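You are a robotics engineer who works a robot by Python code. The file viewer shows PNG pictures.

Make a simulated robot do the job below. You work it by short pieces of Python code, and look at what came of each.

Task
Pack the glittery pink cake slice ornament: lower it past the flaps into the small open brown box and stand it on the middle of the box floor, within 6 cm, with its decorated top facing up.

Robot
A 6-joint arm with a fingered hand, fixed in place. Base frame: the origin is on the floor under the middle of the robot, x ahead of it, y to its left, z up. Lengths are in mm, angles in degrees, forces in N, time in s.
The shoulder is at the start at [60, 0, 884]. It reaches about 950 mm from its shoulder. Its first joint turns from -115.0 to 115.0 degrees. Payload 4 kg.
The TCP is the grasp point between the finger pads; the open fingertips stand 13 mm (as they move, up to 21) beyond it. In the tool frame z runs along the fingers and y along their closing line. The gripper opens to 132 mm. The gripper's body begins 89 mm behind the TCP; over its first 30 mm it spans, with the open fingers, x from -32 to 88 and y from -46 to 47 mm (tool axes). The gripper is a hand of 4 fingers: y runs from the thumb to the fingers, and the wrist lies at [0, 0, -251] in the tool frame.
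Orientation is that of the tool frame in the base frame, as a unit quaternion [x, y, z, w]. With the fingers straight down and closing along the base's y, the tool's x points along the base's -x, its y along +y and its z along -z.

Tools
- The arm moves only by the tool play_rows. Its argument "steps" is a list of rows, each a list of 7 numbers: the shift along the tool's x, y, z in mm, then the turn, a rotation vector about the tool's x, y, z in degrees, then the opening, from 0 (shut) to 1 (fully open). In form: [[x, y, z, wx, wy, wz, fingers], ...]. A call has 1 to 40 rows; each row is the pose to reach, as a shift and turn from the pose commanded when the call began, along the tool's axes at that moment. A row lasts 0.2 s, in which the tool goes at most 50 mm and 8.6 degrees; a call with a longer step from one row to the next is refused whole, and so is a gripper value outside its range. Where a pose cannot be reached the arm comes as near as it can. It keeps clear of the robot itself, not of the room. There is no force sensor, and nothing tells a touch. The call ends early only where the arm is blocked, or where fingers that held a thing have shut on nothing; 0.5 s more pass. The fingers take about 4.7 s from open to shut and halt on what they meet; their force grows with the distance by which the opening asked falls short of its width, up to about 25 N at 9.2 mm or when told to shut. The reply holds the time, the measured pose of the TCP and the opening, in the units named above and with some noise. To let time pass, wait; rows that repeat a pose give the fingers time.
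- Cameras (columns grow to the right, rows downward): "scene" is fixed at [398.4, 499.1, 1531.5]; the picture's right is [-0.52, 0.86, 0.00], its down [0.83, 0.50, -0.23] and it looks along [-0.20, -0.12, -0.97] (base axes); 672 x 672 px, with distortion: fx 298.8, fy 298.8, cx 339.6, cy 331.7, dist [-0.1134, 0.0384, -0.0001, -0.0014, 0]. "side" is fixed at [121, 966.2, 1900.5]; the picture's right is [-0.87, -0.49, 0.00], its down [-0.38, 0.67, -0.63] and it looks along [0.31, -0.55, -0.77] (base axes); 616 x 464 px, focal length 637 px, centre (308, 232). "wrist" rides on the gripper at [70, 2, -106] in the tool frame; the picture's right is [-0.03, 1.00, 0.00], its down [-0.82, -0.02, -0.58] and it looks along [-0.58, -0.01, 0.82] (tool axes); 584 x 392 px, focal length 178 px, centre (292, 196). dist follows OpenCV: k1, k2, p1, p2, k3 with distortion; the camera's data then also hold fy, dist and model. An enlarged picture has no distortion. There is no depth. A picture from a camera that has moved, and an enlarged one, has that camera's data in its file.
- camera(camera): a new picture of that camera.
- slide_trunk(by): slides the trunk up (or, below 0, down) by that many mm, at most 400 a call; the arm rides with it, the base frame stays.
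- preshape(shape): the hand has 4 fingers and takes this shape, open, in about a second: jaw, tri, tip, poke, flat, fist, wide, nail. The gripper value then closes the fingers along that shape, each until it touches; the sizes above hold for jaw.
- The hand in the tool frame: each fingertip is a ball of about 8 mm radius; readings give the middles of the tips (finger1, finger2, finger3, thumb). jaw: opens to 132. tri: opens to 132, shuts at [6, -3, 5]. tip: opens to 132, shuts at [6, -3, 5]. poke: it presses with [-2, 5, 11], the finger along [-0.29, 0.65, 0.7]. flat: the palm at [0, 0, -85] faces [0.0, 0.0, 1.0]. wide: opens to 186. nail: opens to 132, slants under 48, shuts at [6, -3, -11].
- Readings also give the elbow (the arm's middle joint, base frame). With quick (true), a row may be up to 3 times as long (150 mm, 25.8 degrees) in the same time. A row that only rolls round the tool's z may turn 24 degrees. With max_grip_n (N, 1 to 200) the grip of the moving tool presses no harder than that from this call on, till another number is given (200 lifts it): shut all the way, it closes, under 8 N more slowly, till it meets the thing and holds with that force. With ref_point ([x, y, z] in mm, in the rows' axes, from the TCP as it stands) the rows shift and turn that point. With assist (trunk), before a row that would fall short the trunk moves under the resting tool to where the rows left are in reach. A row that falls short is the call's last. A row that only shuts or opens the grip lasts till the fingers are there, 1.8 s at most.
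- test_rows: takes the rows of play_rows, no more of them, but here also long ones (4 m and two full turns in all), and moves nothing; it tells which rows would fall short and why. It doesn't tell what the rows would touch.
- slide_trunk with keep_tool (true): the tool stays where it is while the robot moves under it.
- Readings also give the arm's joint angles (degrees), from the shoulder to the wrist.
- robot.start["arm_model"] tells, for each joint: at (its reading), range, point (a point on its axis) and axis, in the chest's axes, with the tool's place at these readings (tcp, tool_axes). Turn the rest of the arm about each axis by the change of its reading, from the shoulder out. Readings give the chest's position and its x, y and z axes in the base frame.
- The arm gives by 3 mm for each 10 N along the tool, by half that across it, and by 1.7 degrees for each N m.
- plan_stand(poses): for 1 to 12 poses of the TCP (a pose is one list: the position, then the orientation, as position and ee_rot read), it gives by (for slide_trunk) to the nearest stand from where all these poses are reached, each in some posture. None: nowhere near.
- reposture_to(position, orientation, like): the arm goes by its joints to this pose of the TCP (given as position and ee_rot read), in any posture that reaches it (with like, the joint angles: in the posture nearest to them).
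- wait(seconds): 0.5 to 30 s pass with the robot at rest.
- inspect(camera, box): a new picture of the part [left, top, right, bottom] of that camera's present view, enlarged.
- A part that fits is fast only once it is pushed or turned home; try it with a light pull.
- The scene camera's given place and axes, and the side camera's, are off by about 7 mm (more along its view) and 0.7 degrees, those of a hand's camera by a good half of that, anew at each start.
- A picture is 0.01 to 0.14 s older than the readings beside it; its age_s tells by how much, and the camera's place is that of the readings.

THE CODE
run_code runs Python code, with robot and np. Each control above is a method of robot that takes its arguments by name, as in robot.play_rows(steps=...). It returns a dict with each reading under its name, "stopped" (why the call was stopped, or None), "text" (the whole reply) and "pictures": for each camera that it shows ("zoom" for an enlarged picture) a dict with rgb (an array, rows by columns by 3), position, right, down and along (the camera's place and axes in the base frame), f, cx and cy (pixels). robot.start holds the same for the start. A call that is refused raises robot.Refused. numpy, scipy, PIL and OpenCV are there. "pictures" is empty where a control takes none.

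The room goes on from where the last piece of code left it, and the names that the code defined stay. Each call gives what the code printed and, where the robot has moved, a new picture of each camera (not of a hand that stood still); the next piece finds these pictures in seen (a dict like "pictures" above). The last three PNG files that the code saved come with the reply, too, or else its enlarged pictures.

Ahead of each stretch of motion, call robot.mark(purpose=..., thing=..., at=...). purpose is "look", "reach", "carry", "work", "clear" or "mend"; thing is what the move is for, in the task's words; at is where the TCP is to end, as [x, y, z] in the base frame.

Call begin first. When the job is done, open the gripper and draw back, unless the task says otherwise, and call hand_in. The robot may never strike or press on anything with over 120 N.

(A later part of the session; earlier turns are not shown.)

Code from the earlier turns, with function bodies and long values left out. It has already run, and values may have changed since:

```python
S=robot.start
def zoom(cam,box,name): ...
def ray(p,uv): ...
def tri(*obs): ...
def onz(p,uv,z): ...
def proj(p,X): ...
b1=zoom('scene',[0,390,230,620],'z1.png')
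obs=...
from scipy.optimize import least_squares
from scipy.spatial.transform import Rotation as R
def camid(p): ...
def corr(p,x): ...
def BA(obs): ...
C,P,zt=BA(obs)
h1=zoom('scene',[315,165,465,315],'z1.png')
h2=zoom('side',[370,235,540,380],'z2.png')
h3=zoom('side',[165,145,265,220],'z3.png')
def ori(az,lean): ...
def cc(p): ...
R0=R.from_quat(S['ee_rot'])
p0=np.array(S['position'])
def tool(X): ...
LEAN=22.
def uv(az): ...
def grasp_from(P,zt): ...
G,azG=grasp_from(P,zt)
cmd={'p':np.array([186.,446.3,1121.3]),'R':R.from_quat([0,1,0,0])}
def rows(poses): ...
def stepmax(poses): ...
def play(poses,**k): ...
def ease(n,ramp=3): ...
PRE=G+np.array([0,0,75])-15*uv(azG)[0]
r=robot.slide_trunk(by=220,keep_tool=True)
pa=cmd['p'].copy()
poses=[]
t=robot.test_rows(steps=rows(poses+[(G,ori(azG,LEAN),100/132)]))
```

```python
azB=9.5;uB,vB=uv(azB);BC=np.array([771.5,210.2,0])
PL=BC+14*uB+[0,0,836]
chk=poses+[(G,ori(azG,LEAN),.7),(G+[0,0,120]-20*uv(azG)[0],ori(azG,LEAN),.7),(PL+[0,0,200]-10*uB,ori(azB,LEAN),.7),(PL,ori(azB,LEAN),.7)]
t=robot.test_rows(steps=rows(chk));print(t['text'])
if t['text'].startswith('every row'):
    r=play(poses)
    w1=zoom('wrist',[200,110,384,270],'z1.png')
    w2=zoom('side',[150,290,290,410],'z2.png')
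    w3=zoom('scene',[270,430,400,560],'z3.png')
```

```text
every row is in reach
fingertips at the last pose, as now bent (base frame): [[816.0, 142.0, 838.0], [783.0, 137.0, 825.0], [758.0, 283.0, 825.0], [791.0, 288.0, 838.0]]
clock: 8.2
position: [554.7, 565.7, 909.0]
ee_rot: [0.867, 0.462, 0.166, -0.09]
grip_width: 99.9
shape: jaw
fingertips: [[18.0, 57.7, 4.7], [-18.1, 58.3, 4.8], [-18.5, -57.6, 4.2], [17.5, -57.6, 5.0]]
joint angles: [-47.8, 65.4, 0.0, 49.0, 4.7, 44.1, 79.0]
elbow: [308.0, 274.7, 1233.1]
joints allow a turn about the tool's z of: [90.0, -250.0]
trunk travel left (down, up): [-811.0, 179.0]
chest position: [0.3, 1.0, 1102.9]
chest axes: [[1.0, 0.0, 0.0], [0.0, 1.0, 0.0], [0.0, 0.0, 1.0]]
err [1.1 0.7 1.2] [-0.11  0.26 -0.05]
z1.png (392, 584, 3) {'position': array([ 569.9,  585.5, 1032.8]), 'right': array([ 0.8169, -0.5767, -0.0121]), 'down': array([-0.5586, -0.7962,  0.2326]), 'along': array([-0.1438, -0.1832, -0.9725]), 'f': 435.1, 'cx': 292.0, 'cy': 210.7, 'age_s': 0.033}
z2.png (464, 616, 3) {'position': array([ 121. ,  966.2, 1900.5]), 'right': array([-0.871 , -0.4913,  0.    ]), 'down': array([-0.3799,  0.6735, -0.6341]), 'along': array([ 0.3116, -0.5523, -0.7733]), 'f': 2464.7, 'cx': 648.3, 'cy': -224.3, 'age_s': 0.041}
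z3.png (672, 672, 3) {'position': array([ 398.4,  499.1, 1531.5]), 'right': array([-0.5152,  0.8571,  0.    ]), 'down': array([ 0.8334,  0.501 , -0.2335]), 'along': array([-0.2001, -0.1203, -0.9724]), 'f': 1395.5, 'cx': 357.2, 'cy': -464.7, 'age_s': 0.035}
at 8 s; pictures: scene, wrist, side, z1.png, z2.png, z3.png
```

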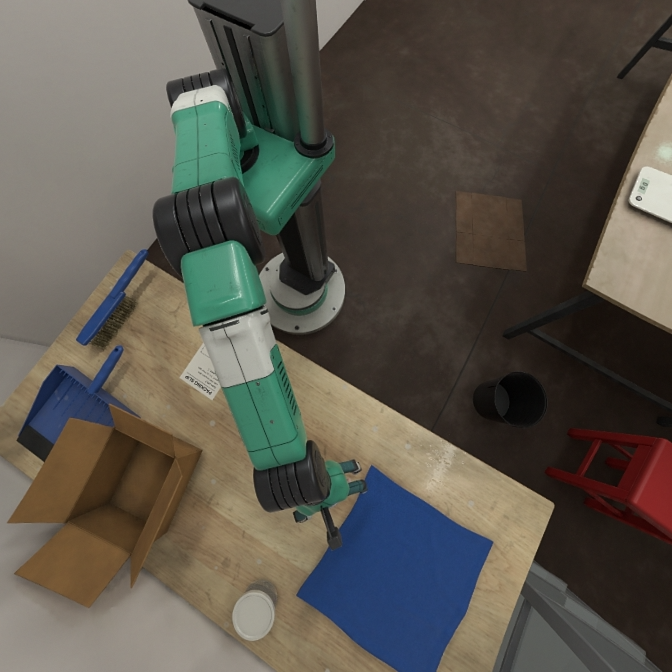

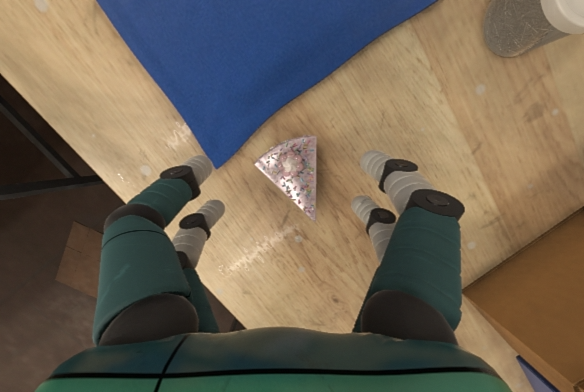

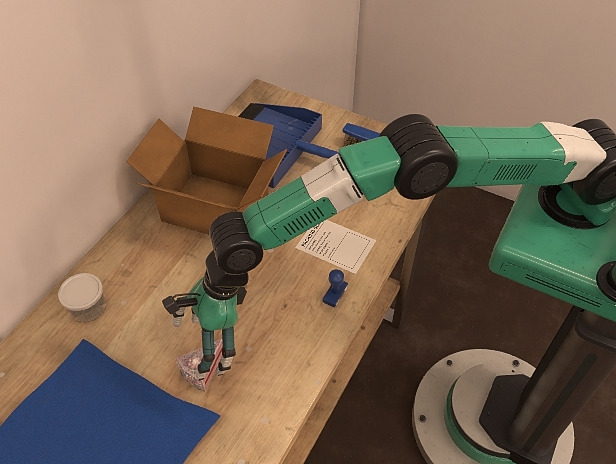

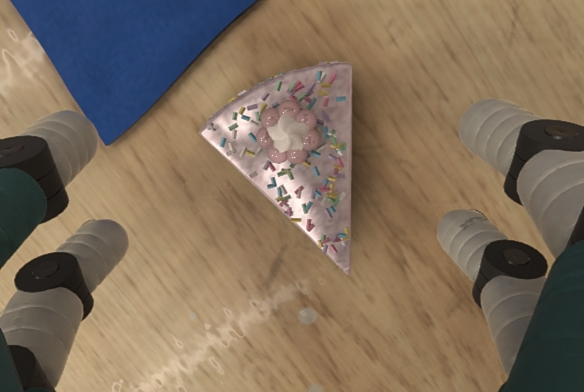

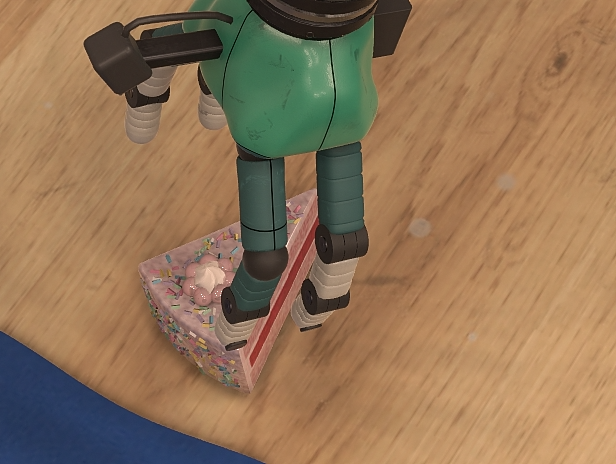

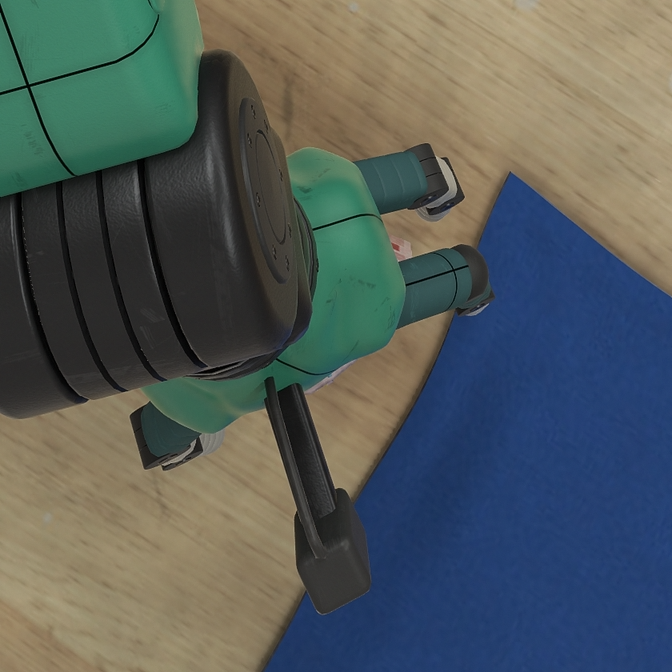

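```python
W1=seen['wrist'];r1=r
for k,px in [('tipT',(349,275)),('nearT',(200,132)),('farT',(352,65)),('deco',(288,134)),('cloth1',(106,146)),('spot2',(308,316))]:
    print(k,px,proj(cc(w1),P[k]).round(1));obs[k].append((w1,px))
for k,px in [('spot7',(481,89)),('spot1',(472,245)),('bot_nearL',(463,289))]:
    print(k,px,proj(cc(W1),P[k]).round(1));obs[k].append((W1,px))
C,P,zt=BA(obs)
def hub(p,px,r,x=29):
    o,d=ray(cc(p),px);Rr=R.from_quat(r['ee_rot']);o=Rr.inv().apply(o-np.array(r['position']));d=Rr.inv().apply(d)
    return (o+d*(x-o[0])/d[0]).round(1)
print('open132 PIP',hub(S['pictures']['wrist'],(430,199),S),'DIP',hub(S['pictures']['wrist'],(412,164),S,28))
print('open100 PIP',hub(W1,(437,201),r),'DIP',hub(W1,(401,165),r,28))
print(grasp_from(P,zt))
```

```text
tipT (349, 275) [352.5 276.3]
nearT (200, 132) [200.5 134.1]
farT (352, 65) [354.4  64.1]
deco (288, 134) [291.5 135.5]
cloth1 (106, 146) [110.7 146.4]
spot2 (308, 316) [310.1 318.2]
spot7 (481, 89) [483.4  89.1]
spot1 (472, 245) [474.6 247. ]
bot_nearL (463, 289) [462.6 292.9]
cost 28.362153833879454 table 802.5220645139816 3.080399504441886 sd tip [0.92246428 0.74674446 3.0173003 ]
scene [-1.91 -0.71  4.21  0.28 -0.46  0.  ]
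side [ 1.18 -0.38 -4.63  0.11  0.57  0.11]
wrist [ 0.83 -0.37 -0.11  0.02  0.39  0.03]
tipT [548.7 510.5 847.9] [1.3, 1.5, 0.9, 0.6]
nearT [532.1 599.8 848.3] [0.8, 1.7, 1.8, 1.2]
farT [599.4 586.  847.7] [0.3, 1.2, 1.9, 1.7]
tipB [548.9 510.  802.5] [0.3, 0.4, 0.5]
nearB [532.  600.9 802.9] [1.2, 1.8, 4.8]
deco [562.9 578.1 859.9] [0.6, 1.3, 0.6, 0.5]
rim_nearL [663.9 267.7 914.9] [0.3, 0.6, 0.6]
rim_farL [856.2 300.  914.1] [0.9, 1.4]
rim_farR [881.2 154.3 914.4] [0.7, 0.9, 0.4]
rim_nearR [688.4 121.7 918.7] [0.4, 0.4]
bot_nearL [662.6 271.2 802.5] [0.6, 1.3, 0.1, 3.1]
bot_farL [856.3 306.2 802.5] [1.5, 1.7, 1.0]
bot_nearR [689.2 115.3 802.6] [0.6, 0.8]
floor_farR [870.1 163.8 822. ] [0.5, 0.7]
flapR_far [894.3  92.4 965.3] [0.0, 0.1]
flapR_near [698.   64.9 972.8] [0.5, 0.7]
flapF_R [934.9 165.8 968.3] [0.7, 0.8, 0.3]
flapF_L [911.9 307.5 966.1] [0.4, 0.8]
flapL_far [847.7 352.4 975.1] [1.0, 1.2, 0.7]
flapL_near [656.5 318.9 975.7] [0.1, 0.2]
flapN_L [610.8 256.7 969.5] [1.2, 2.5, 1.0]
flapN_R [636.7 113.6 968.9] [0.3, 0.3]
spot2 [509.6 484.4 802.3] [0.8, 1.4, 0.7, 0.3]
spot1 [706.1 334.1 802.5] [0.2, 0.9, 1.0]
spot3 [598.6 255.6 802.4] [0.6, 0.8, 0.9, 1.0, 0.8]
spot4 [627.3 138.1 802.5] [0.3, 0.6, 0.4]
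spot5 [370.6 216.2 802.5] [0.1, 0.6, 0.7]
pap1 [407.6 222.5 802.5] [0.1, 0.1, 0.2]
pap2 [554.5 223.5 802.6] [0.7, 1.0, 1.6]
pap3 [555.8 119.1 802.5] [0.7, 0.8]
pap4 [408.  117.3 802.6] [0.4, 0.6]
cloth1 [479.8 625.1 805.2] [0.7, 1.6, 1.4, 1.5]
cloth2 [802.7 625.4 806.2] [0.8, 0.5, 0.8]
spot7 [790.8 519.4 802.5] [0.3, 0.3, 0.1]
spot8 [887.  757.5 802.5] [0.8, 0.7]
tabcorner [ 346.7 1046.8  798.8] [0.8, 0.5]
open132 PIP [ 29.   56.  -50.5] DIP [ 28.   67.6 -17.7]
open100 PIP [ 29.   55.  -53.5] DIP [ 28.   58.5 -21. ]
(array([562.03314717, 578.77576609, 831.15798379]), np.float64(56.12356860468985))
at 8 s; pictures: none, as the robot has not moved
```

```python
G,azG=grasp_from(P,zt);G=G-np.array([0.7,0.5,0.5])
RG=ori(azG,LEAN);pa=cmd['p'].copy()
poses=[]
for s in ease(5,2):
    p=pa+(G-pa)*min(1,s*1.5);p[2]=pa[2]+(G[2]-pa[2])*s
    poses.append((p,RG,(100-10*s)/132))
poses+=[(G,RG,0.)]
r=play(poses,max_grip_n=12)
w1=zoom('wrist',[170,90,414,290],'z1.png')
w2=zoom('side',[150,300,290,420],'z2.png')
```

```text
clock: 12.2
position: [562.3, 578.3, 831.6]
ee_rot: [0.866, 0.462, 0.166, -0.09]
grip_width: 43.9
shape: jaw
fingertips: [[17.8, 28.7, 4.5], [-18.0, 30.1, 5.1], [-17.8, -31.2, 5.0], [18.5, -28.5, 5.2]]
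joint angles: [-48.1, 75.8, 0.0, 40.3, 4.6, 42.5, 79.1]
elbow: [318.3, 285.2, 1159.8]
joints allow a turn about the tool's z of: [90.0, -250.0]
trunk travel left (down, up): [-811.0, 179.0]
chest position: [0.2, 0.9, 1102.9]
chest axes: [[1.0, 0.0, 0.0001], [0.0, 1.0, 0.0001], [-0.0001, -0.0001, 1.0]]
err [1.  0.  0.9] [-0.1   0.24  0.06]
z1.png (392, 584, 3) {'position': array([577.6, 597.4, 954.9]), 'right': array([ 0.8183, -0.5747, -0.0099]), 'down': array([-0.5571, -0.7973,  0.2325]), 'along': array([-0.1415, -0.1847, -0.9725]), 'f': 348.1, 'cx': 292.0, 'cy': 207.8, 'age_s': 0.047}
z2.png (464, 616, 3) {'position': array([ 121. ,  966.2, 1900.5]), 'right': array([-0.871 , -0.4913,  0.    ]), 'down': array([-0.3799,  0.6735, -0.6341]), 'along': array([ 0.3116, -0.5523, -0.7733]), 'f': 2464.7, 'cx': 648.3, 'cy': -262.9, 'age_s': 0.022}
at 12 s; pictures: scene, wrist, side, z1.png, z2.png
```

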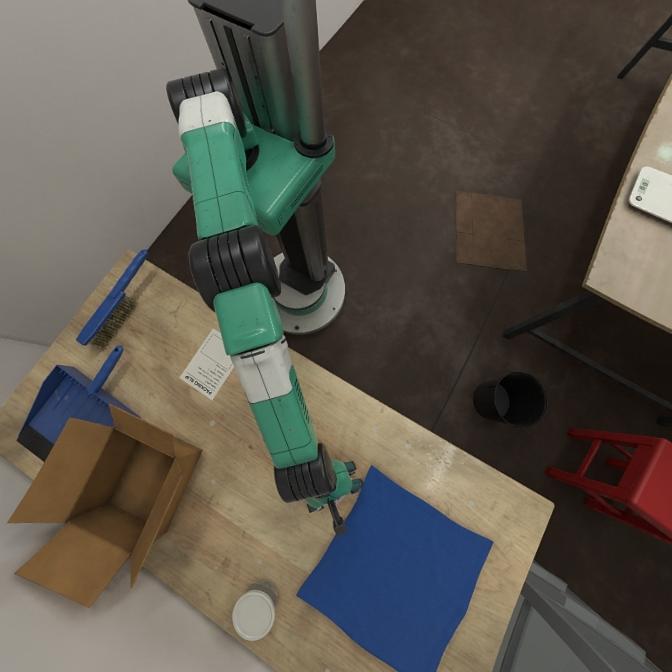

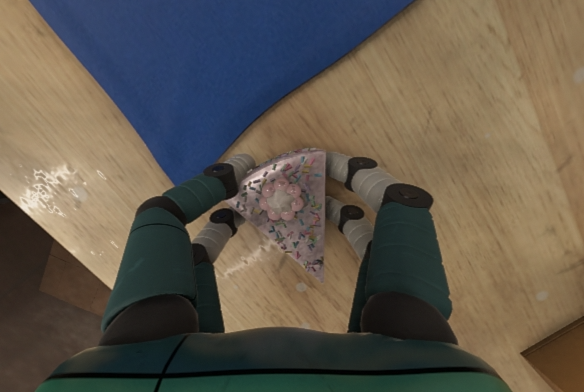

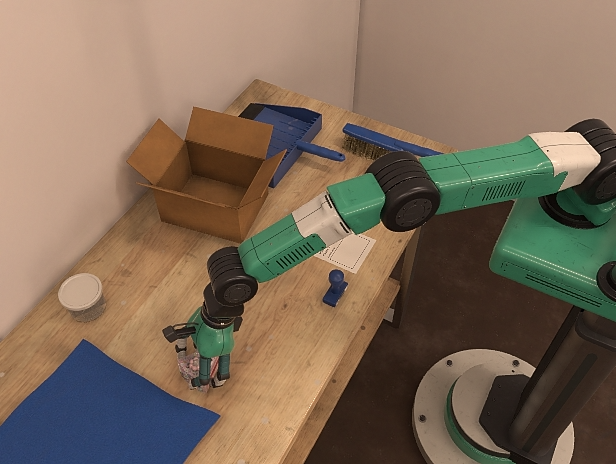

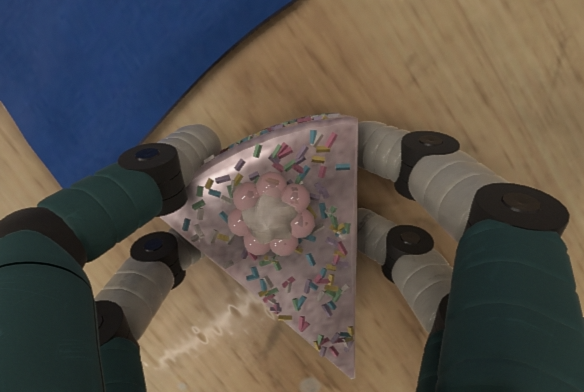

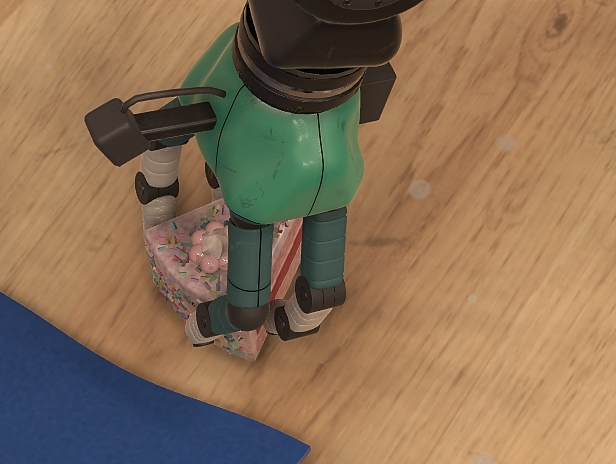

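```python
rg=r;wg=w1;Wg=seen['wrist']
for k,px in [('tipT',(353,380)),('farT',(358,118)),('deco',(270,213))]:
    print(k,onz(cc(wg),px,P[k][2]),P[k].round(1),proj(cc(wg),P[k]).round())
print('side farT',onz(cc(w2),(143,231),P['farT'][2]),'nearB',onz(cc(w2),(255,361),zt),P['nearB'].round(1))
print('held PIP',hub(Wg,(407,192),r),'DIP',hub(Wg,(362,162),r,28))
BC=np.mean([P[k] for k in ['rim_nearL','rim_farL','rim_farR','rim_nearR']],0);print(BC)
d=P['rim_farL']-P['rim_nearL']+P['rim_farR']-P['rim_nearR'];azB=np.degrees(np.arctan2(d[1],d[0]));uB,vB=uv(azB);print(azB)
for k in P:
    if k[:3] in('rim','fla','bot'): print(k,((P[k]-BC)@uB).round(1),((P[k]-BC)@vB).round(1),P[k][2].round(1))
PL=np.r_[BC[:2],G[2]+4]+14*uB
RB=ori(azB,LEAN)
for nm,t in [('block',[-54,0,-103]),('blocktop',[-54,0,-137]),('body',[-35,0,-89]),('cam',[88,0,-89]),('wrist',[-55,0,-251]),('flange',[-40,0,-170])]:
    X=PL+RB.apply(t);print(nm,((X-BC)@uB).round(),X[2].round())
```

```text
tipT [545.1 512.1 847.9] [548.7 510.5 847.9] [364. 378.]
farT [595.5 587.7 847.7] [599.4 586.  847.7] [372. 115.]
deco [559.3 581.1 859.9] [562.9 578.1 859.9] [287. 214.]
side farT [596.5 587.6 847.7] nearB [528.8 601.4 802.5] [532.  600.9 802.9]
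held PIP [ 29.   47.3 -47.9] DIP [ 28.   40.  -17.3]
[772.41494645 210.93104606 915.55269353]
9.577510876211168
rim_nearL -97.6 74.0 914.9
rim_farL 97.4 73.9 914.1
rim_farR 97.9 -73.9 914.4
rim_nearR -97.7 -74.0 918.7
bot_nearL -98.2 77.7 802.5
bot_farL 98.5 80.0 802.5
bot_nearR -98.0 -80.5 802.6
flapR_far 100.4 -137.1 965.3
flapR_near -97.7 -131.6 972.8
flapF_R 152.7 -71.6 968.3
flapF_L 153.6 72.0 966.1
flapL_far 97.8 127.0 975.1
flapL_near -96.4 125.7 975.7
flapN_L -151.7 72.0 969.5
flapN_R -150.0 -73.4 968.9
block -75.0 910.0
blocktop -87.0 941.0
body -52.0 904.0
cam 62.0 950.0
wrist -131.0 1047.0
flange -87.0 977.0
at 12 s; pictures: none, as the robot has not moved
```

```python
robot.mark(purpose='carry',thing='glittery pink cake slice ornament',at=[float(x) for x in PL])
tab=[(7,0),(26,0),(58,.01),(96,.05),(133,.11),(162,.19),(184,.28),(198,.38),(205,.48),(207,.58),(207,.68),(206,.78),(200,.87),(188,.94),(170,.985),(155,1)]
top=PL-6*uB
poses=[]
for dz,h in tab:
    p=G+(top-G)*h;p[2]=G[2]+dz
    poses.append((p,ori(azG+(azB-azG)*h,LEAN),0.))
print(stepmax(poses))
t=robot.test_rows(steps=rows(poses+[(PL,RB,0.)]));print(t['text'])
if t['text'].startswith('every row'):
    r=play(poses)
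    w1=zoom('wrist',[170,90,414,290],'z1.png')
    w2=zoom('side',[110,60,330,255],'z2.png')
    w3=zoom('scene',[0,390,230,620],'z3.png')
```

```text
(np.float64(44.98766910441628), np.float64(4.654605772847875))
every row is in reach
fingertips at the last pose, as now bent (base frame): [[809.0, 188.0, 837.0], [776.0, 181.0, 823.0], [766.0, 241.0, 823.0], [800.0, 244.0, 837.0]]
clock: 15.9
position: [779.8, 211.9, 987.7]
ee_rot: [0.978, 0.083, 0.191, -0.014]
grip_width: 42.8
shape: jaw
fingertips: [[17.8, 27.6, 4.8], [-18.1, 28.8, 5.1], [-17.8, -31.2, 5.0], [18.9, -26.5, 5.4]]
joint angles: [-17.4, 60.4, 0.0, 45.0, -3.9, 52.9, 99.4]
elbow: [401.0, 105.7, 1265.0]
joints allow a turn about the tool's z of: [70.0, -270.0]
trunk travel left (down, up): [-811.0, 179.0]
chest position: [0.2, 1.1, 1102.9]
chest axes: [[1.0, 0.0, 0.0001], [0.0, 1.0, -0.0001], [-0.0001, 0.0001, 1.0]]
err [-0.5 -0.4  2. ] [-0.23 -0.12  0.08]
z1.png (392, 584, 3) {'position': array([ 804.6,  214.1, 1112.1]), 'right': array([ 0.1445, -0.9895, -0.0048]), 'down': array([-0.9629, -0.1418,  0.2296]), 'along': array([-0.2279, -0.0286, -0.9733]), 'f': 348.1, 'cx': 292.0, 'cy': 207.8, 'age_s': 0.028}
z2.png (464, 616, 3) {'position': array([ 121. ,  966.2, 1900.5]), 'right': array([-0.871 , -0.4913,  0.    ]), 'down': array([-0.3799,  0.6735, -0.6341]), 'along': array([ 0.3116, -0.5523, -0.7733]), 'f': 1516.7, 'cx': 517.4, 'cy': 409.3, 'age_s': 0.036}
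z3.png (672, 672, 3) {'position': array([ 398.4,  499.1, 1531.5]), 'right': array([-0.5152,  0.8571,  0.    ]), 'down': array([ 0.8334,  0.501 , -0.2335]), 'along': array([-0.2001, -0.1203, -0.9724]), 'f': 781.8, 'cx': 963.7, 'cy': -152.1, 'age_s': 0.03}
at 16 s; pictures: scene, wrist, side, z1.png, z2.png, z3.png
```

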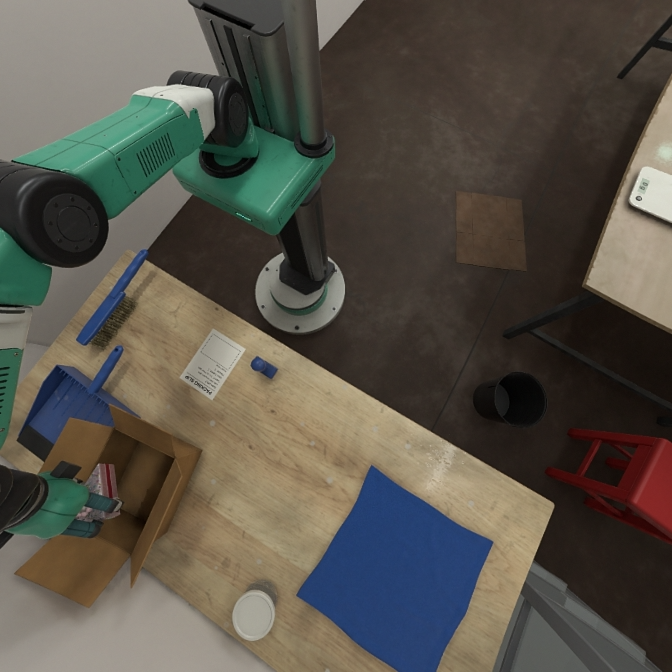

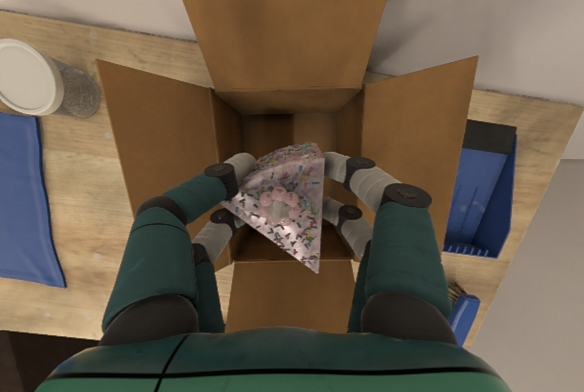

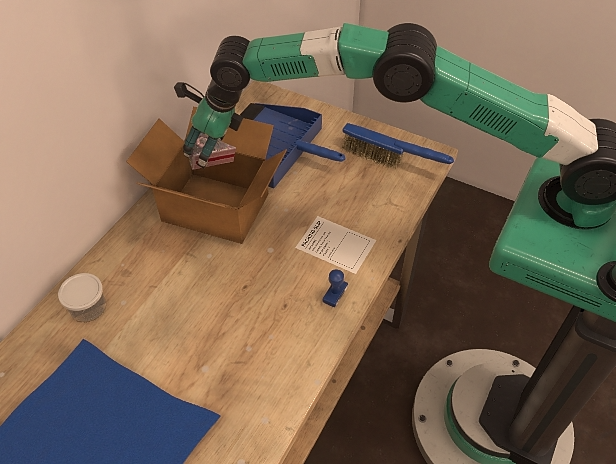

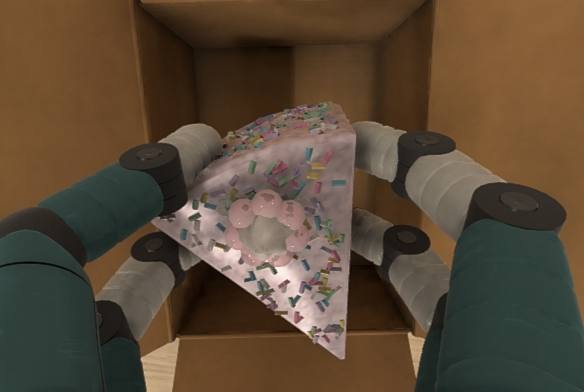

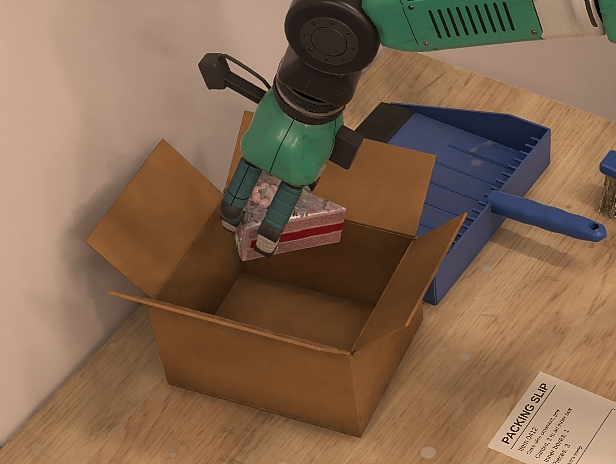

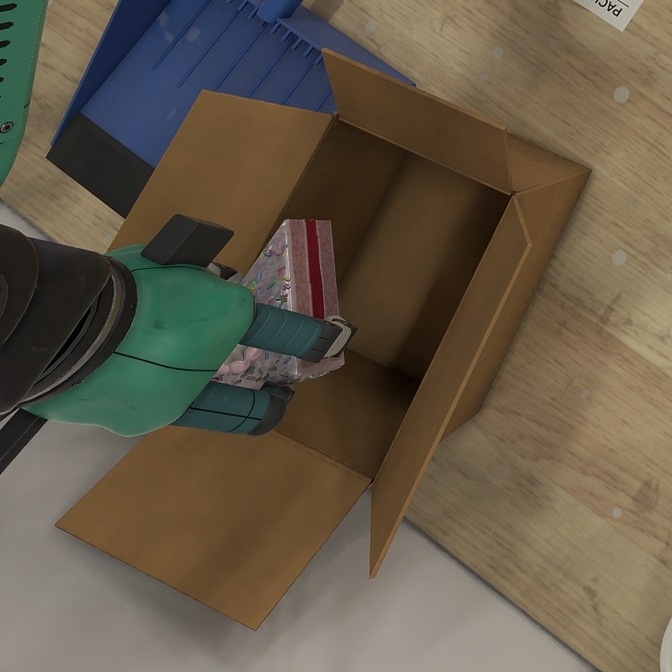

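```python
W2=seen['wrist'];r2=r;e1=w1
e2=zoom('side',[170,118,250,182],'z2.png')
e3=zoom('scene',[60,455,135,535],'z3.png')
e4=zoom('wrist',[80,30,500,310],'z1.png')
```

```text
z2.png (464, 616, 3) {'position': array([ 121. ,  966.2, 1900.5]), 'right': array([-0.871 , -0.4913,  0.    ]), 'down': array([-0.3799,  0.6735, -0.6341]), 'along': array([ 0.3116, -0.5523, -0.7733]), 'f': 4621.3, 'cx': 1018.5, 'cy': 826.5, 'age_s': 0.036}
z3.png (672, 672, 3) {'position': array([ 398.4,  499.1, 1531.5]), 'right': array([-0.5152,  0.8571,  0.    ]), 'down': array([ 0.8334,  0.501 , -0.2335]), 'along': array([-0.2001, -0.1203, -0.9724]), 'f': 2231.1, 'cx': 2280.1, 'cy': -979.7, 'age_s': 0.03}
z1.png (392, 584, 3) {'position': array([ 804.6,  214.1, 1112.1]), 'right': array([ 0.1445, -0.9895, -0.0048]), 'down': array([-0.9629, -0.1418,  0.2296]), 'along': array([-0.2279, -0.0286, -0.9733]), 'f': 246.9, 'cx': 294.8, 'cy': 232.2, 'age_s': 0.028}
at 16 s; pictures: z2.png, z3.png, z1.png
```

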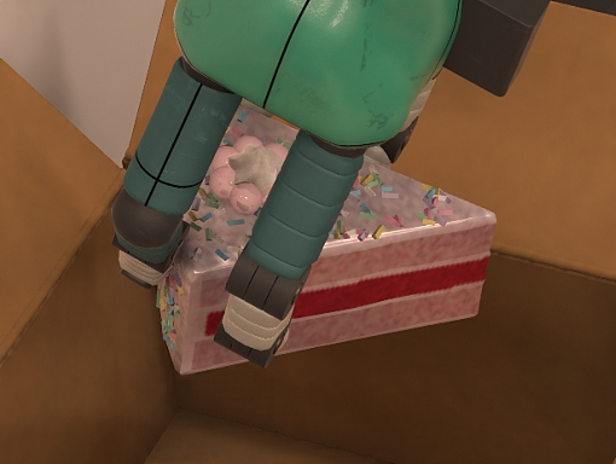

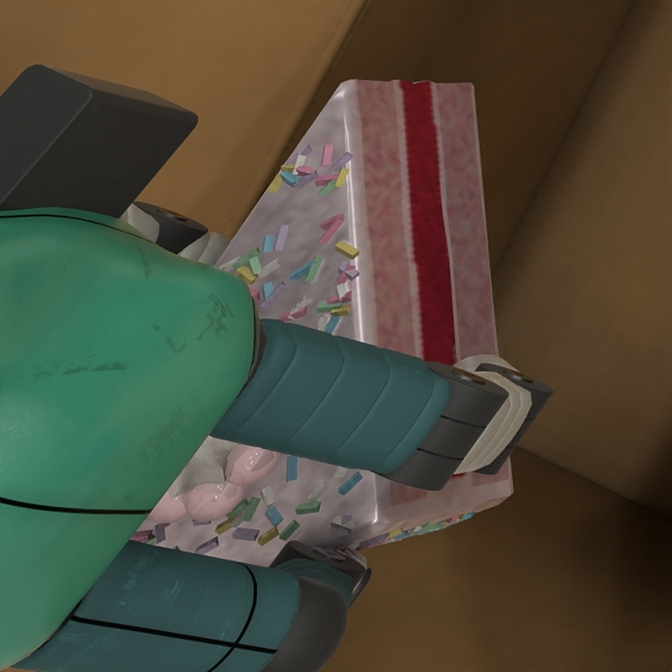

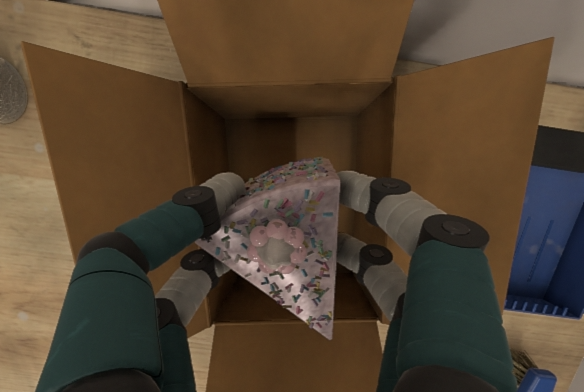

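```python
for k,px in [('rim_farL',(184,84)),('rim_farR',(394,80)),('flapL_far',(22,41)),('flapR_far',(553,37))]:
    print(k,px,proj(cc(e4),P[k]).round(1));obs[k].append((e4,px))
obs['floor_farR'].append((e4,(359,115)))
obs['h_tipT']=[(e1,(343,359)),(e2,(496,218)),(e3,(349,80))]
obs['h_nearT']=[(e1,(152,222)),(e2,(192,275)),(e3,(380,531))]
C,P,zt=BA(obs)
ug,vg=uv(azG);M={k:np.array([(P[k]-P['tipB'])@ug,(P[k]-P['tipB'])@vg,P[k][2]-zt]) for k in ['tipT','nearT','farT','tipB','nearB','deco']}
M['farB']=M['farT']*[1,1,0]
def fit(ob,x0):
    def res(x):
        Rr=R.from_rotvec(x[3:]);return np.concatenate([proj(cc(p),x[:3]+Rr.apply(M[k]))-px for k,p,px in ob])
    s=least_squares(res,x0,loss='soft_l1',f_scale=2);print('res',s.fun.round(1))
    return s.x[:3],R.from_rotvec(s.x[3:])
ob=[('tipT',e1,(343,359)),('tipT',e2,(496,218)),('tipT',e3,(349,80)),('nearT',e1,(152,222)),('nearT',e2,(192,275)),('nearT',e3,(380,531)),('farT',e1,(356,135)),('farB',e1,(338,103)),('tipB',e2,(477,314)),('tipB',e3,(473,84)),('nearB',e2,(181,374)),('nearB',e3,(513,492))]
po,Ro=fit(ob,np.r_[730,180,930,0,-.4,.17])
print(po,Ro.as_euler('ZYX',degrees=True),'up',Ro.apply([0,0,1]))
for k in M: print(k,(po+Ro.apply(M[k])).round(1))
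Rt=R.from_quat(r2['ee_rot']);pt=np.array(r2['position'])
for t in r2['fingertips']: print('tip in obj',Ro.inv().apply(pt+Rt.apply(t)-po).round(1))
print('floor',[onz(cc(e4),px,806) for px in [(359,115),(226,118)]])
```

```text
rim_farL (184, 84) [185.7  84.1]
rim_farR (394, 80) [391.   78.6]
flapL_far (22, 41) [21.1 40.7]
flapR_far (553, 37) [552.1  33. ]
cost 38.76307317864486 table 803.4146386511808 2.9134068715186077 sd tip [0.90768412 0.68905817 2.88655832]
scene [-0.95 -2.42  3.04  0.13 -0.43  0.24]
side [ 2.04 -2.34 -8.2   0.04  0.58  0.37]
wrist [ 0.95 -1.18 -1.25 -0.11  0.41  0.23]
tipT [549.1 510.6 848.9] [1.2, 1.2, 1.1, 0.7]
nearT [532.8 600.1 849.4] [0.9, 1.8, 2.0, 1.3]
farT [600.1 586.1 849. ] [0.3, 1.3, 1.8, 1.4]
tipB [549.4 510.1 803.4] [0.4, 0.5, 0.3]
nearB [532.8 601.3 803.8] [1.2, 1.9, 4.7]
deco [563.5 578.3 861. ] [0.7, 1.4, 0.7, 0.9]
rim_nearL [663.2 267.  916.1] [0.3, 0.7, 0.7]
rim_farL [856.  299.4 916.2] [2.1, 1.2, 1.6]
rim_farR [881.1 151.9 915.2] [1.0, 0.9, 0.4, 0.7]
rim_nearR [686.9 121.  920.3] [0.3, 0.3]
bot_nearL [662.3 270.6 803.4] [0.7, 1.3, 0.1, 3.1]
bot_farL [856.7 304.8 803.5] [1.6, 1.7, 0.9]
bot_nearR [688.2 114.6 803.5] [0.8, 0.9]
floor_farR [881.7 150.7 805.2] [3.3, 1.7, 1.9]
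flapR_far [892.   91.8 967.9] [0.9, 0.5, 0.8]
flapR_near [695.8  64.5 974.9] [0.6, 0.7]
flapF_R [934.4 163.6 969.7] [0.5, 0.8, 0.4]
flapF_L [912.  305.6 967.6] [0.3, 0.6]
flapL_far [848.3 350.9 976.5] [0.5, 1.5, 0.6, 0.9]
flapL_near [655.5 318.5 977.8] [0.2, 0.3]
flapN_L [609.9 256.  970.6] [1.3, 2.8, 1.1]
flapN_R [634.7 113.6 971.1] [0.3, 0.4]
spot2 [509.8 484.6 803.2] [0.9, 1.6, 0.7, 0.3]
spot1 [706.2 333.4 803.4] [0.2, 0.8, 0.9]
spot3 [598.  255.3 803.3] [0.6, 0.7, 0.9, 1.0, 0.7]
spot4 [626.3 137.6 803.4] [0.5, 0.6, 0.5]
spot5 [369.4 217.  803.3] [0.4, 0.5, 0.7]
pap1 [406.5 223.  803.4] [0.3, 0.3, 0.1]
pap2 [553.7 223.4 803.5] [0.7, 1.0, 1.5]
pap3 [554.5 118.9 803.4] [0.7, 0.8]
pap4 [406.5 117.9 803.4] [0.3, 0.4]
cloth1 [480.6 625.7 806. ] [0.8, 1.7, 1.2, 1.4]
cloth2 [804.2 624.9 807.7] [0.8, 0.6, 0.7]
spot7 [791.9 518.7 803.4] [0.4, 0.0, 0.4]
spot8 [889.9 756.9 803.4] [0.6, 0.6]
tabcorner [ 348.6 1048.9  799.9] [0.4, 0.2]
h_tipT [718.1 179.4 990.3] [0.3, 1.6, 1.2]
h_nearT [ 770.4  253.5 1005.8] [2.1, 1.2, 1.6]
res [-0.3  0.2 -0.  -1.3 -1.3  3.7  0.4 -1.   1.1 -0.6  0.8 -4.7  0.5  1.8
  1.3  2.4  0.6  1.   0.1 -0.2 -3.9  1.4  0.4  6.7]
[729.00873166 179.96010923 946.70582274] [  9.82074423 -13.74243049  -1.37017164] up [-0.23808805 -0.01694639  0.97109572]
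tipT [718.3 179.7 990.9]
nearT [ 770.2  253.  1005.4]
farT [ 805.6  194.5 1012.6]
tipB [729.  180.  946.7]
nearB [781.9 254.7 961.3]
deco [ 772.7  215.6 1017.3]
farB [816.4 195.3 968.4]
tip in obj [81.9 -5.4 24.5]
tip in obj [46.4 -6.5 19. ]
tip in obj [46.8 53.5 20.2]
tip in obj [83.2 48.7 25.1]
floor [array([881.5, 148.7, 806. ]), array([856.5, 299.6, 806. ])]
at 16 s; pictures: none, as the robot has not moved
```

```python
BC=np.mean([P[k] for k in ['rim_nearL','rim_farL','rim_farR','rim_nearR']],0);print(BC)
PL=np.r_[BC[:2],833.]+0*uB+[0,0.5,0]
L2=13.5
pa=cmd['p'].copy()
poses=[]
for s in [.08,.24,.44,.63,.78,.88,.94,.98,1.]:
    sl=min(1,s/.85)
    p=pa+(PL-pa)*sl;p[2]=pa[2]+(PL[2]-pa[2])*s
    poses.append((p,ori(azB,LEAN+(L2-LEAN)*sl),0.))
for p,Rr,g in poses: print(p.round(),np.linalg.norm(p+Rr.apply([0,0,-251])-[60,1,1103]).round())
t=robot.test_rows(steps=rows(poses));print(t['text'])
if t['text'].startswith('every row'):
    robot.mark(purpose='carry',thing='glittery pink cake slice ornament',at=[float(x) for x in PL])
    r=play(poses)
    w1=zoom('wrist',[170,90,414,290],'z1.png')
    w2=zoom('side',[110,60,330,255],'z2.png')
    w3=zoom('scene',[85,430,185,530],'z3.png')
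```

```text
[771.8023508  209.81328264 916.9493024 ]
[780. 212. 973.] 668.0
[778. 212. 949.] 670.0
[776. 211. 918.] 673.0
[774. 211. 889.] 677.0
[773. 210. 867.] 682.0
[772. 210. 851.] 684.0
[772. 210. 842.] 684.0
[772. 210. 836.] 684.0
[772. 210. 833.] 684.0
every row is in reach
fingertips at the last pose, as now bent (base frame): [[794.0, 186.0, 832.0], [760.0, 179.0, 824.0], [750.0, 238.0, 824.0], [786.0, 240.0, 833.0]]
clock: 18.2
position: [771.8, 209.9, 837.0]
ee_rot: [0.989, 0.086, 0.119, -0.007]
grip_width: 43.4
shape: jaw
fingertips: [[17.8, 27.6, 4.8], [-18.5, 28.6, 3.8], [-17.8, -31.2, 5.0], [18.9, -26.8, 4.2]]
joint angles: [-17.1, 78.0, 0.0, 32.1, -2.4, 56.4, 98.4]
elbow: [429.4, 113.2, 1144.9]
joints allow a turn about the tool's z of: [70.0, -270.0]
trunk travel left (down, up): [-811.0, 179.0]
chest position: [0.1, 1.0, 1103.0]
chest axes: [[1.0, 0.0, 0.0002], [0.0, 1.0, 0.0], [-0.0002, 0.0, 1.0]]
err [-0.  -0.4  4. ] [-0.34 -0.25  0.32]
z1.png (392, 584, 3) {'position': array([813.4, 215.8, 955.8]), 'right': array([ 0.1444, -0.9895, -0.0012]), 'down': array([-0.9203, -0.1347,  0.3672]), 'along': array([-0.3635, -0.0519, -0.9302]), 'f': 348.1, 'cx': 292.0, 'cy': 207.8, 'age_s': 0.026}
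z2.png (464, 616, 3) {'position': array([ 121. ,  966.2, 1900.5]), 'right': array([-0.871 , -0.4913,  0.    ]), 'down': array([-0.3799,  0.6735, -0.6341]), 'along': array([ 0.3116, -0.5523, -0.7733]), 'f': 1516.7, 'cx': 517.4, 'cy': 409.3, 'age_s': 0.035}
z3.png (672, 672, 3) {'position': array([ 398.4,  499.1, 1531.5]), 'right': array([-0.5152,  0.8571,  0.    ]), 'down': array([ 0.8334,  0.501 , -0.2335]), 'along': array([-0.2001, -0.1203, -0.9724]), 'f': 1735.0, 'cx': 1604.4, 'cy': -587.2, 'age_s': 0.028}
at 18 s; pictures: scene, wrist, side, z1.png, z2.png, z3.png
```

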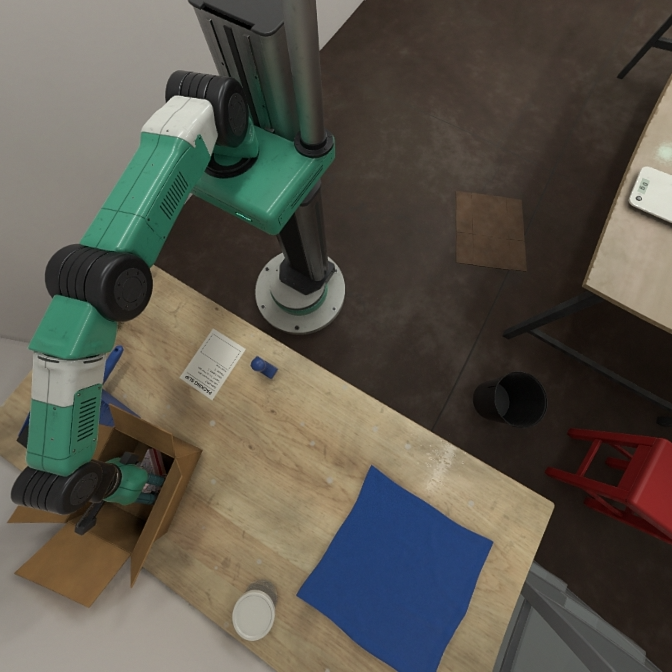

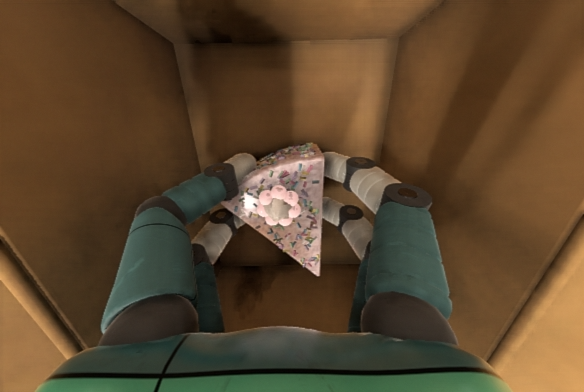

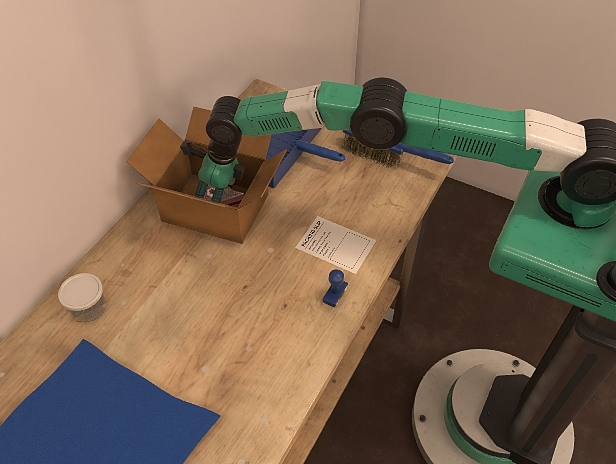

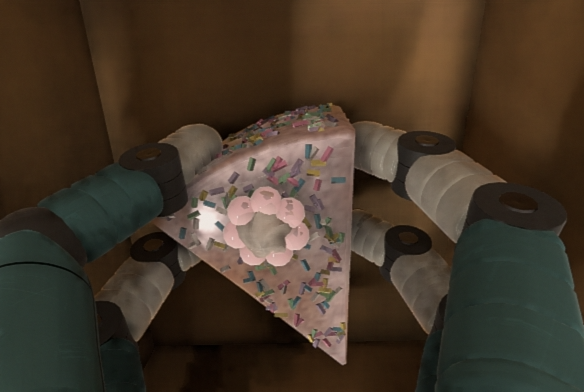

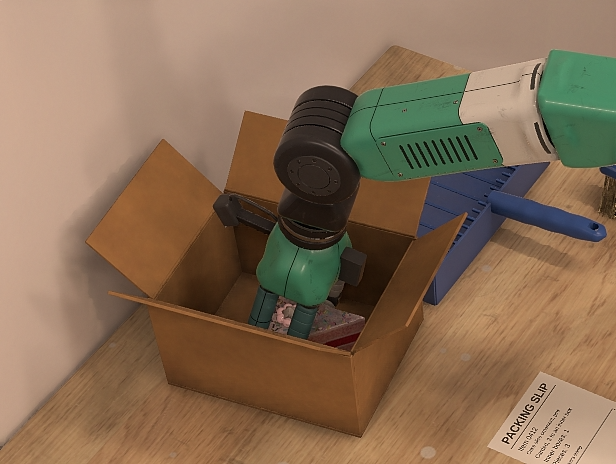

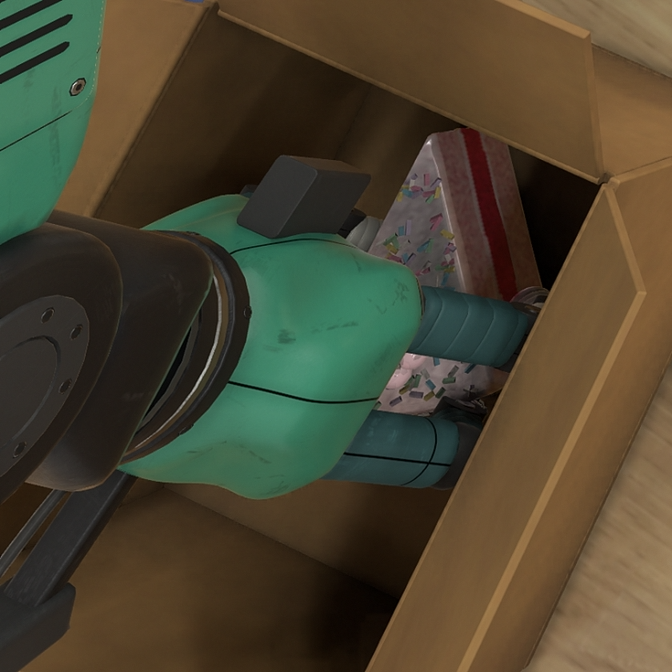

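```python
END=PL+[0,0,250]-60*uB
robot.mark(purpose='clear',thing='glittery pink cake slice ornament',at=[float(x) for x in END])
RP=ori(azB,L2)
r=play([(PL+[0,0,-1],RP,47/132),(PL+[0,0,-1],RP,80/132)])
w1=zoom('wrist',[170,90,414,290],'z1.png')
w3=zoom('scene',[85,430,185,530],'z3.png')
```

```text
clock: 19.3
position: [771.8, 211.2, 833.4]
ee_rot: [0.989, 0.084, 0.12, -0.009]
grip_width: 78.9
shape: jaw
fingertips: [[18.5, 48.8, 5.0], [-17.8, 47.3, 4.5], [-18.3, -49.4, 5.3], [18.1, -48.6, 5.5]]
joint angles: [-17.1, 77.9, 0.0, 32.9, -2.3, 55.5, 98.4]
elbow: [433.3, 111.9, 1147.9]
joints allow a turn about the tool's z of: [70.0, -270.0]
trunk travel left (down, up): [-811.0, 179.0]
chest position: [0.3, 1.0, 1102.9]
chest axes: [[1.0, 0.0, 0.0], [0.0, 1.0, 0.0], [0.0, 0.0, 1.0]]
err [-0.   0.9  1.4] [-0.08 -0.34  0.12]
z1.png (392, 584, 3) {'position': array([814.4, 215.4, 952.2]), 'right': array([ 0.1452, -0.9894, -0.0024]), 'down': array([-0.9199, -0.1359,  0.3679]), 'along': array([-0.3643, -0.0513, -0.9299]), 'f': 348.1, 'cx': 292.0, 'cy': 207.8, 'age_s': 0.042}
z3.png (672, 672, 3) {'position': array([ 398.4,  499.1, 1531.5]), 'right': array([-0.5152,  0.8571,  0.    ]), 'down': array([ 0.8334,  0.501 , -0.2335]), 'along': array([-0.2001, -0.1203, -0.9724]), 'f': 1735.0, 'cx': 1604.4, 'cy': -587.2, 'age_s': 0.044}
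at 19 s; pictures: scene, wrist, side, z1.png, z3.png
```

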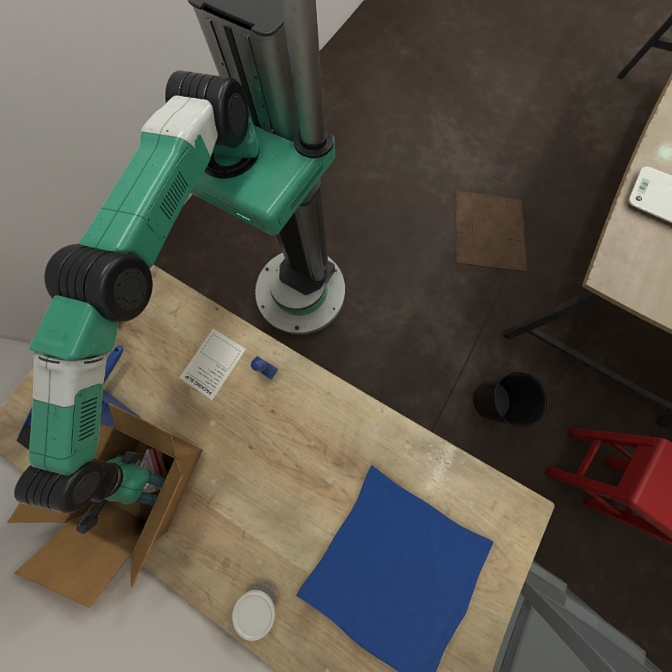

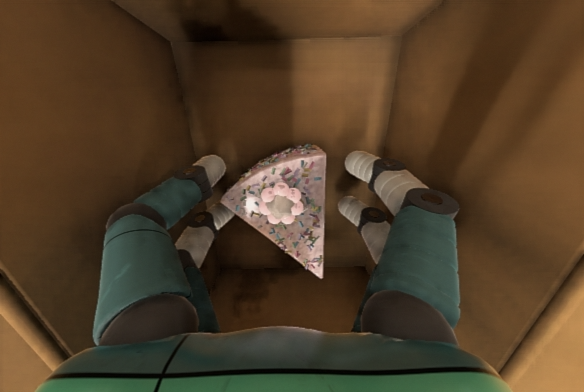

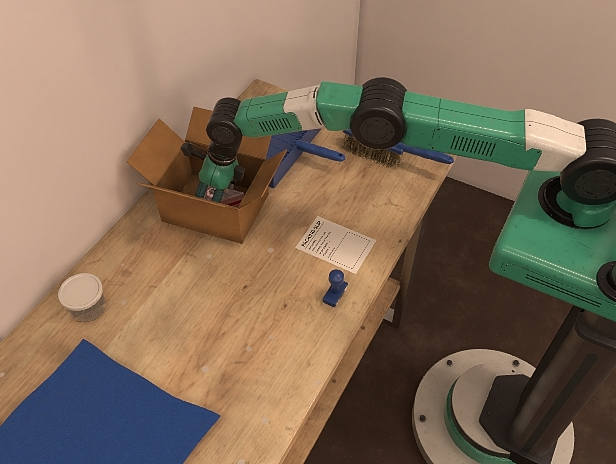

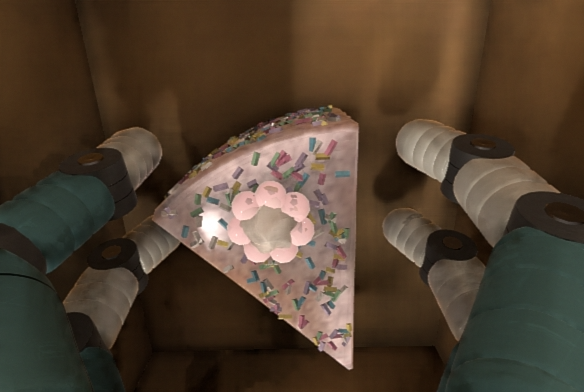

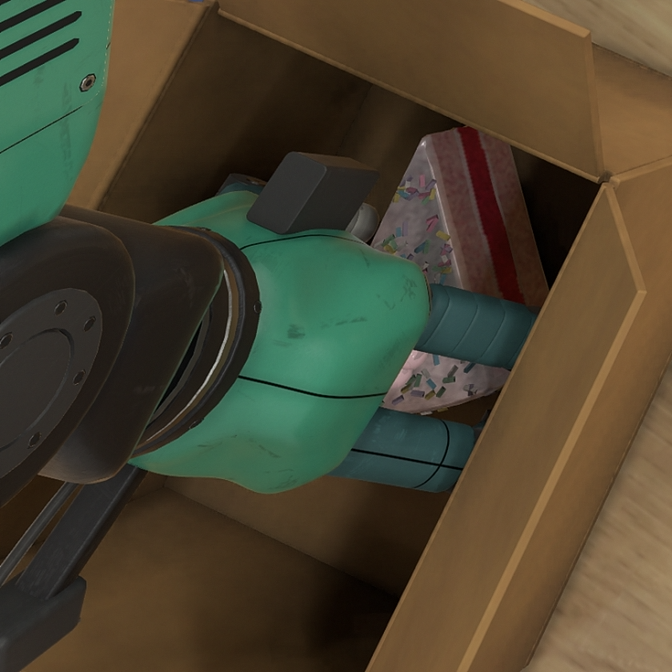

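```python
poses=[]
for dz,du,ln,g in [(8,0,13.5,80),(30,0,13.5,80),(62,0,14,80),(100,0,15.5,80),(140,-4,17,80),(178,-14,18,88),(210,-28,18,96),(234,-44,18,104),(246,-55,18,112),(250,-60,18,132)]:
    poses.append((PL+[0,0,dz]+du*uB,ori(azB,ln),g/132))
for p,Rr,g in poses: print(p.round(),np.linalg.norm(p+Rr.apply([0,0,-251])-[60,1,1103]).round())
t=robot.test_rows(steps=rows(poses));print(t['text'])
if t['text'].startswith('every row'):
    r=play(poses)
    w1=zoom('wrist',[200,80,384,230],'z1.png')
    w2=zoom('side',[110,95,310,255],'z2.png')
    w3=zoom('scene',[85,430,185,530],'z3.png')
```

```text
[772. 210. 841.] 684.0
[772. 210. 863.] 684.0
[772. 210. 895.] 683.0
[772. 210. 933.] 679.0
[768. 210. 973.] 674.0
[ 758.  208. 1011.] 667.0
[ 744.  206. 1043.] 662.0
[ 728.  203. 1067.] 654.0
[ 718.  201. 1079.] 647.0
[ 713.  200. 1083.] 644.0
every row is in reach
fingertips at the last pose, as now bent (base frame): [[739.0, 156.0, 1084.0], [705.0, 150.0, 1073.0], [689.0, 246.0, 1073.0], [723.0, 252.0, 1084.0]]
clock: 21.8
position: [712.1, 200.8, 1081.8]
ee_rot: [0.984, 0.084, 0.154, -0.013]
grip_width: 129.2
shape: jaw
fingertips: [[17.1, 73.9, 4.8], [-17.5, 74.3, 5.3], [-18.2, -74.3, 5.2], [19.2, -72.6, 5.2]]
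joint angles: [-18.0, 45.5, 0.0, 56.9, -2.9, 60.0, 99.3]
elbow: [350.3, 91.0, 1349.7]
joints allow a turn about the tool's z of: [70.0, -270.0]
trunk travel left (down, up): [-811.0, 179.0]
chest position: [0.4, 1.0, 1102.9]
chest axes: [[1.0, 0.0, -0.0001], [0.0, 1.0, 0.0], [0.0001, 0.0, 1.0]]
err [-0.5  0.5 -1.2] [-0.05  0.21  0.18]
z1.png (392, 584, 3) {'position': array([ 745.7,  203.3, 1205.9]), 'right': array([ 0.1457, -0.9893, -0.0078]), 'down': array([-0.9437, -0.1414,  0.299 ]), 'along': array([-0.2969, -0.0362, -0.9542]), 'f': 464.1, 'cx': 292.0, 'cy': 303.1, 'age_s': 0.024}
z2.png (464, 616, 3) {'position': array([ 121. ,  966.2, 1900.5]), 'right': array([-0.871 , -0.4913,  0.    ]), 'down': array([-0.3799,  0.6735, -0.6341]), 'along': array([ 0.3116, -0.5523, -0.7733]), 'f': 1848.5, 'cx': 592.2, 'cy': 397.3, 'age_s': 0.032}
z3.png (672, 672, 3) {'position': array([ 398.4,  499.1, 1531.5]), 'right': array([-0.5152,  0.8571,  0.    ]), 'down': array([ 0.8334,  0.501 , -0.2335]), 'along': array([-0.2001, -0.1203, -0.9724]), 'f': 1735.0, 'cx': 1604.4, 'cy': -587.2, 'age_s': 0.026}
at 22 s; pictures: scene, wrist, side, z1.png, z2.png, z3.png
```

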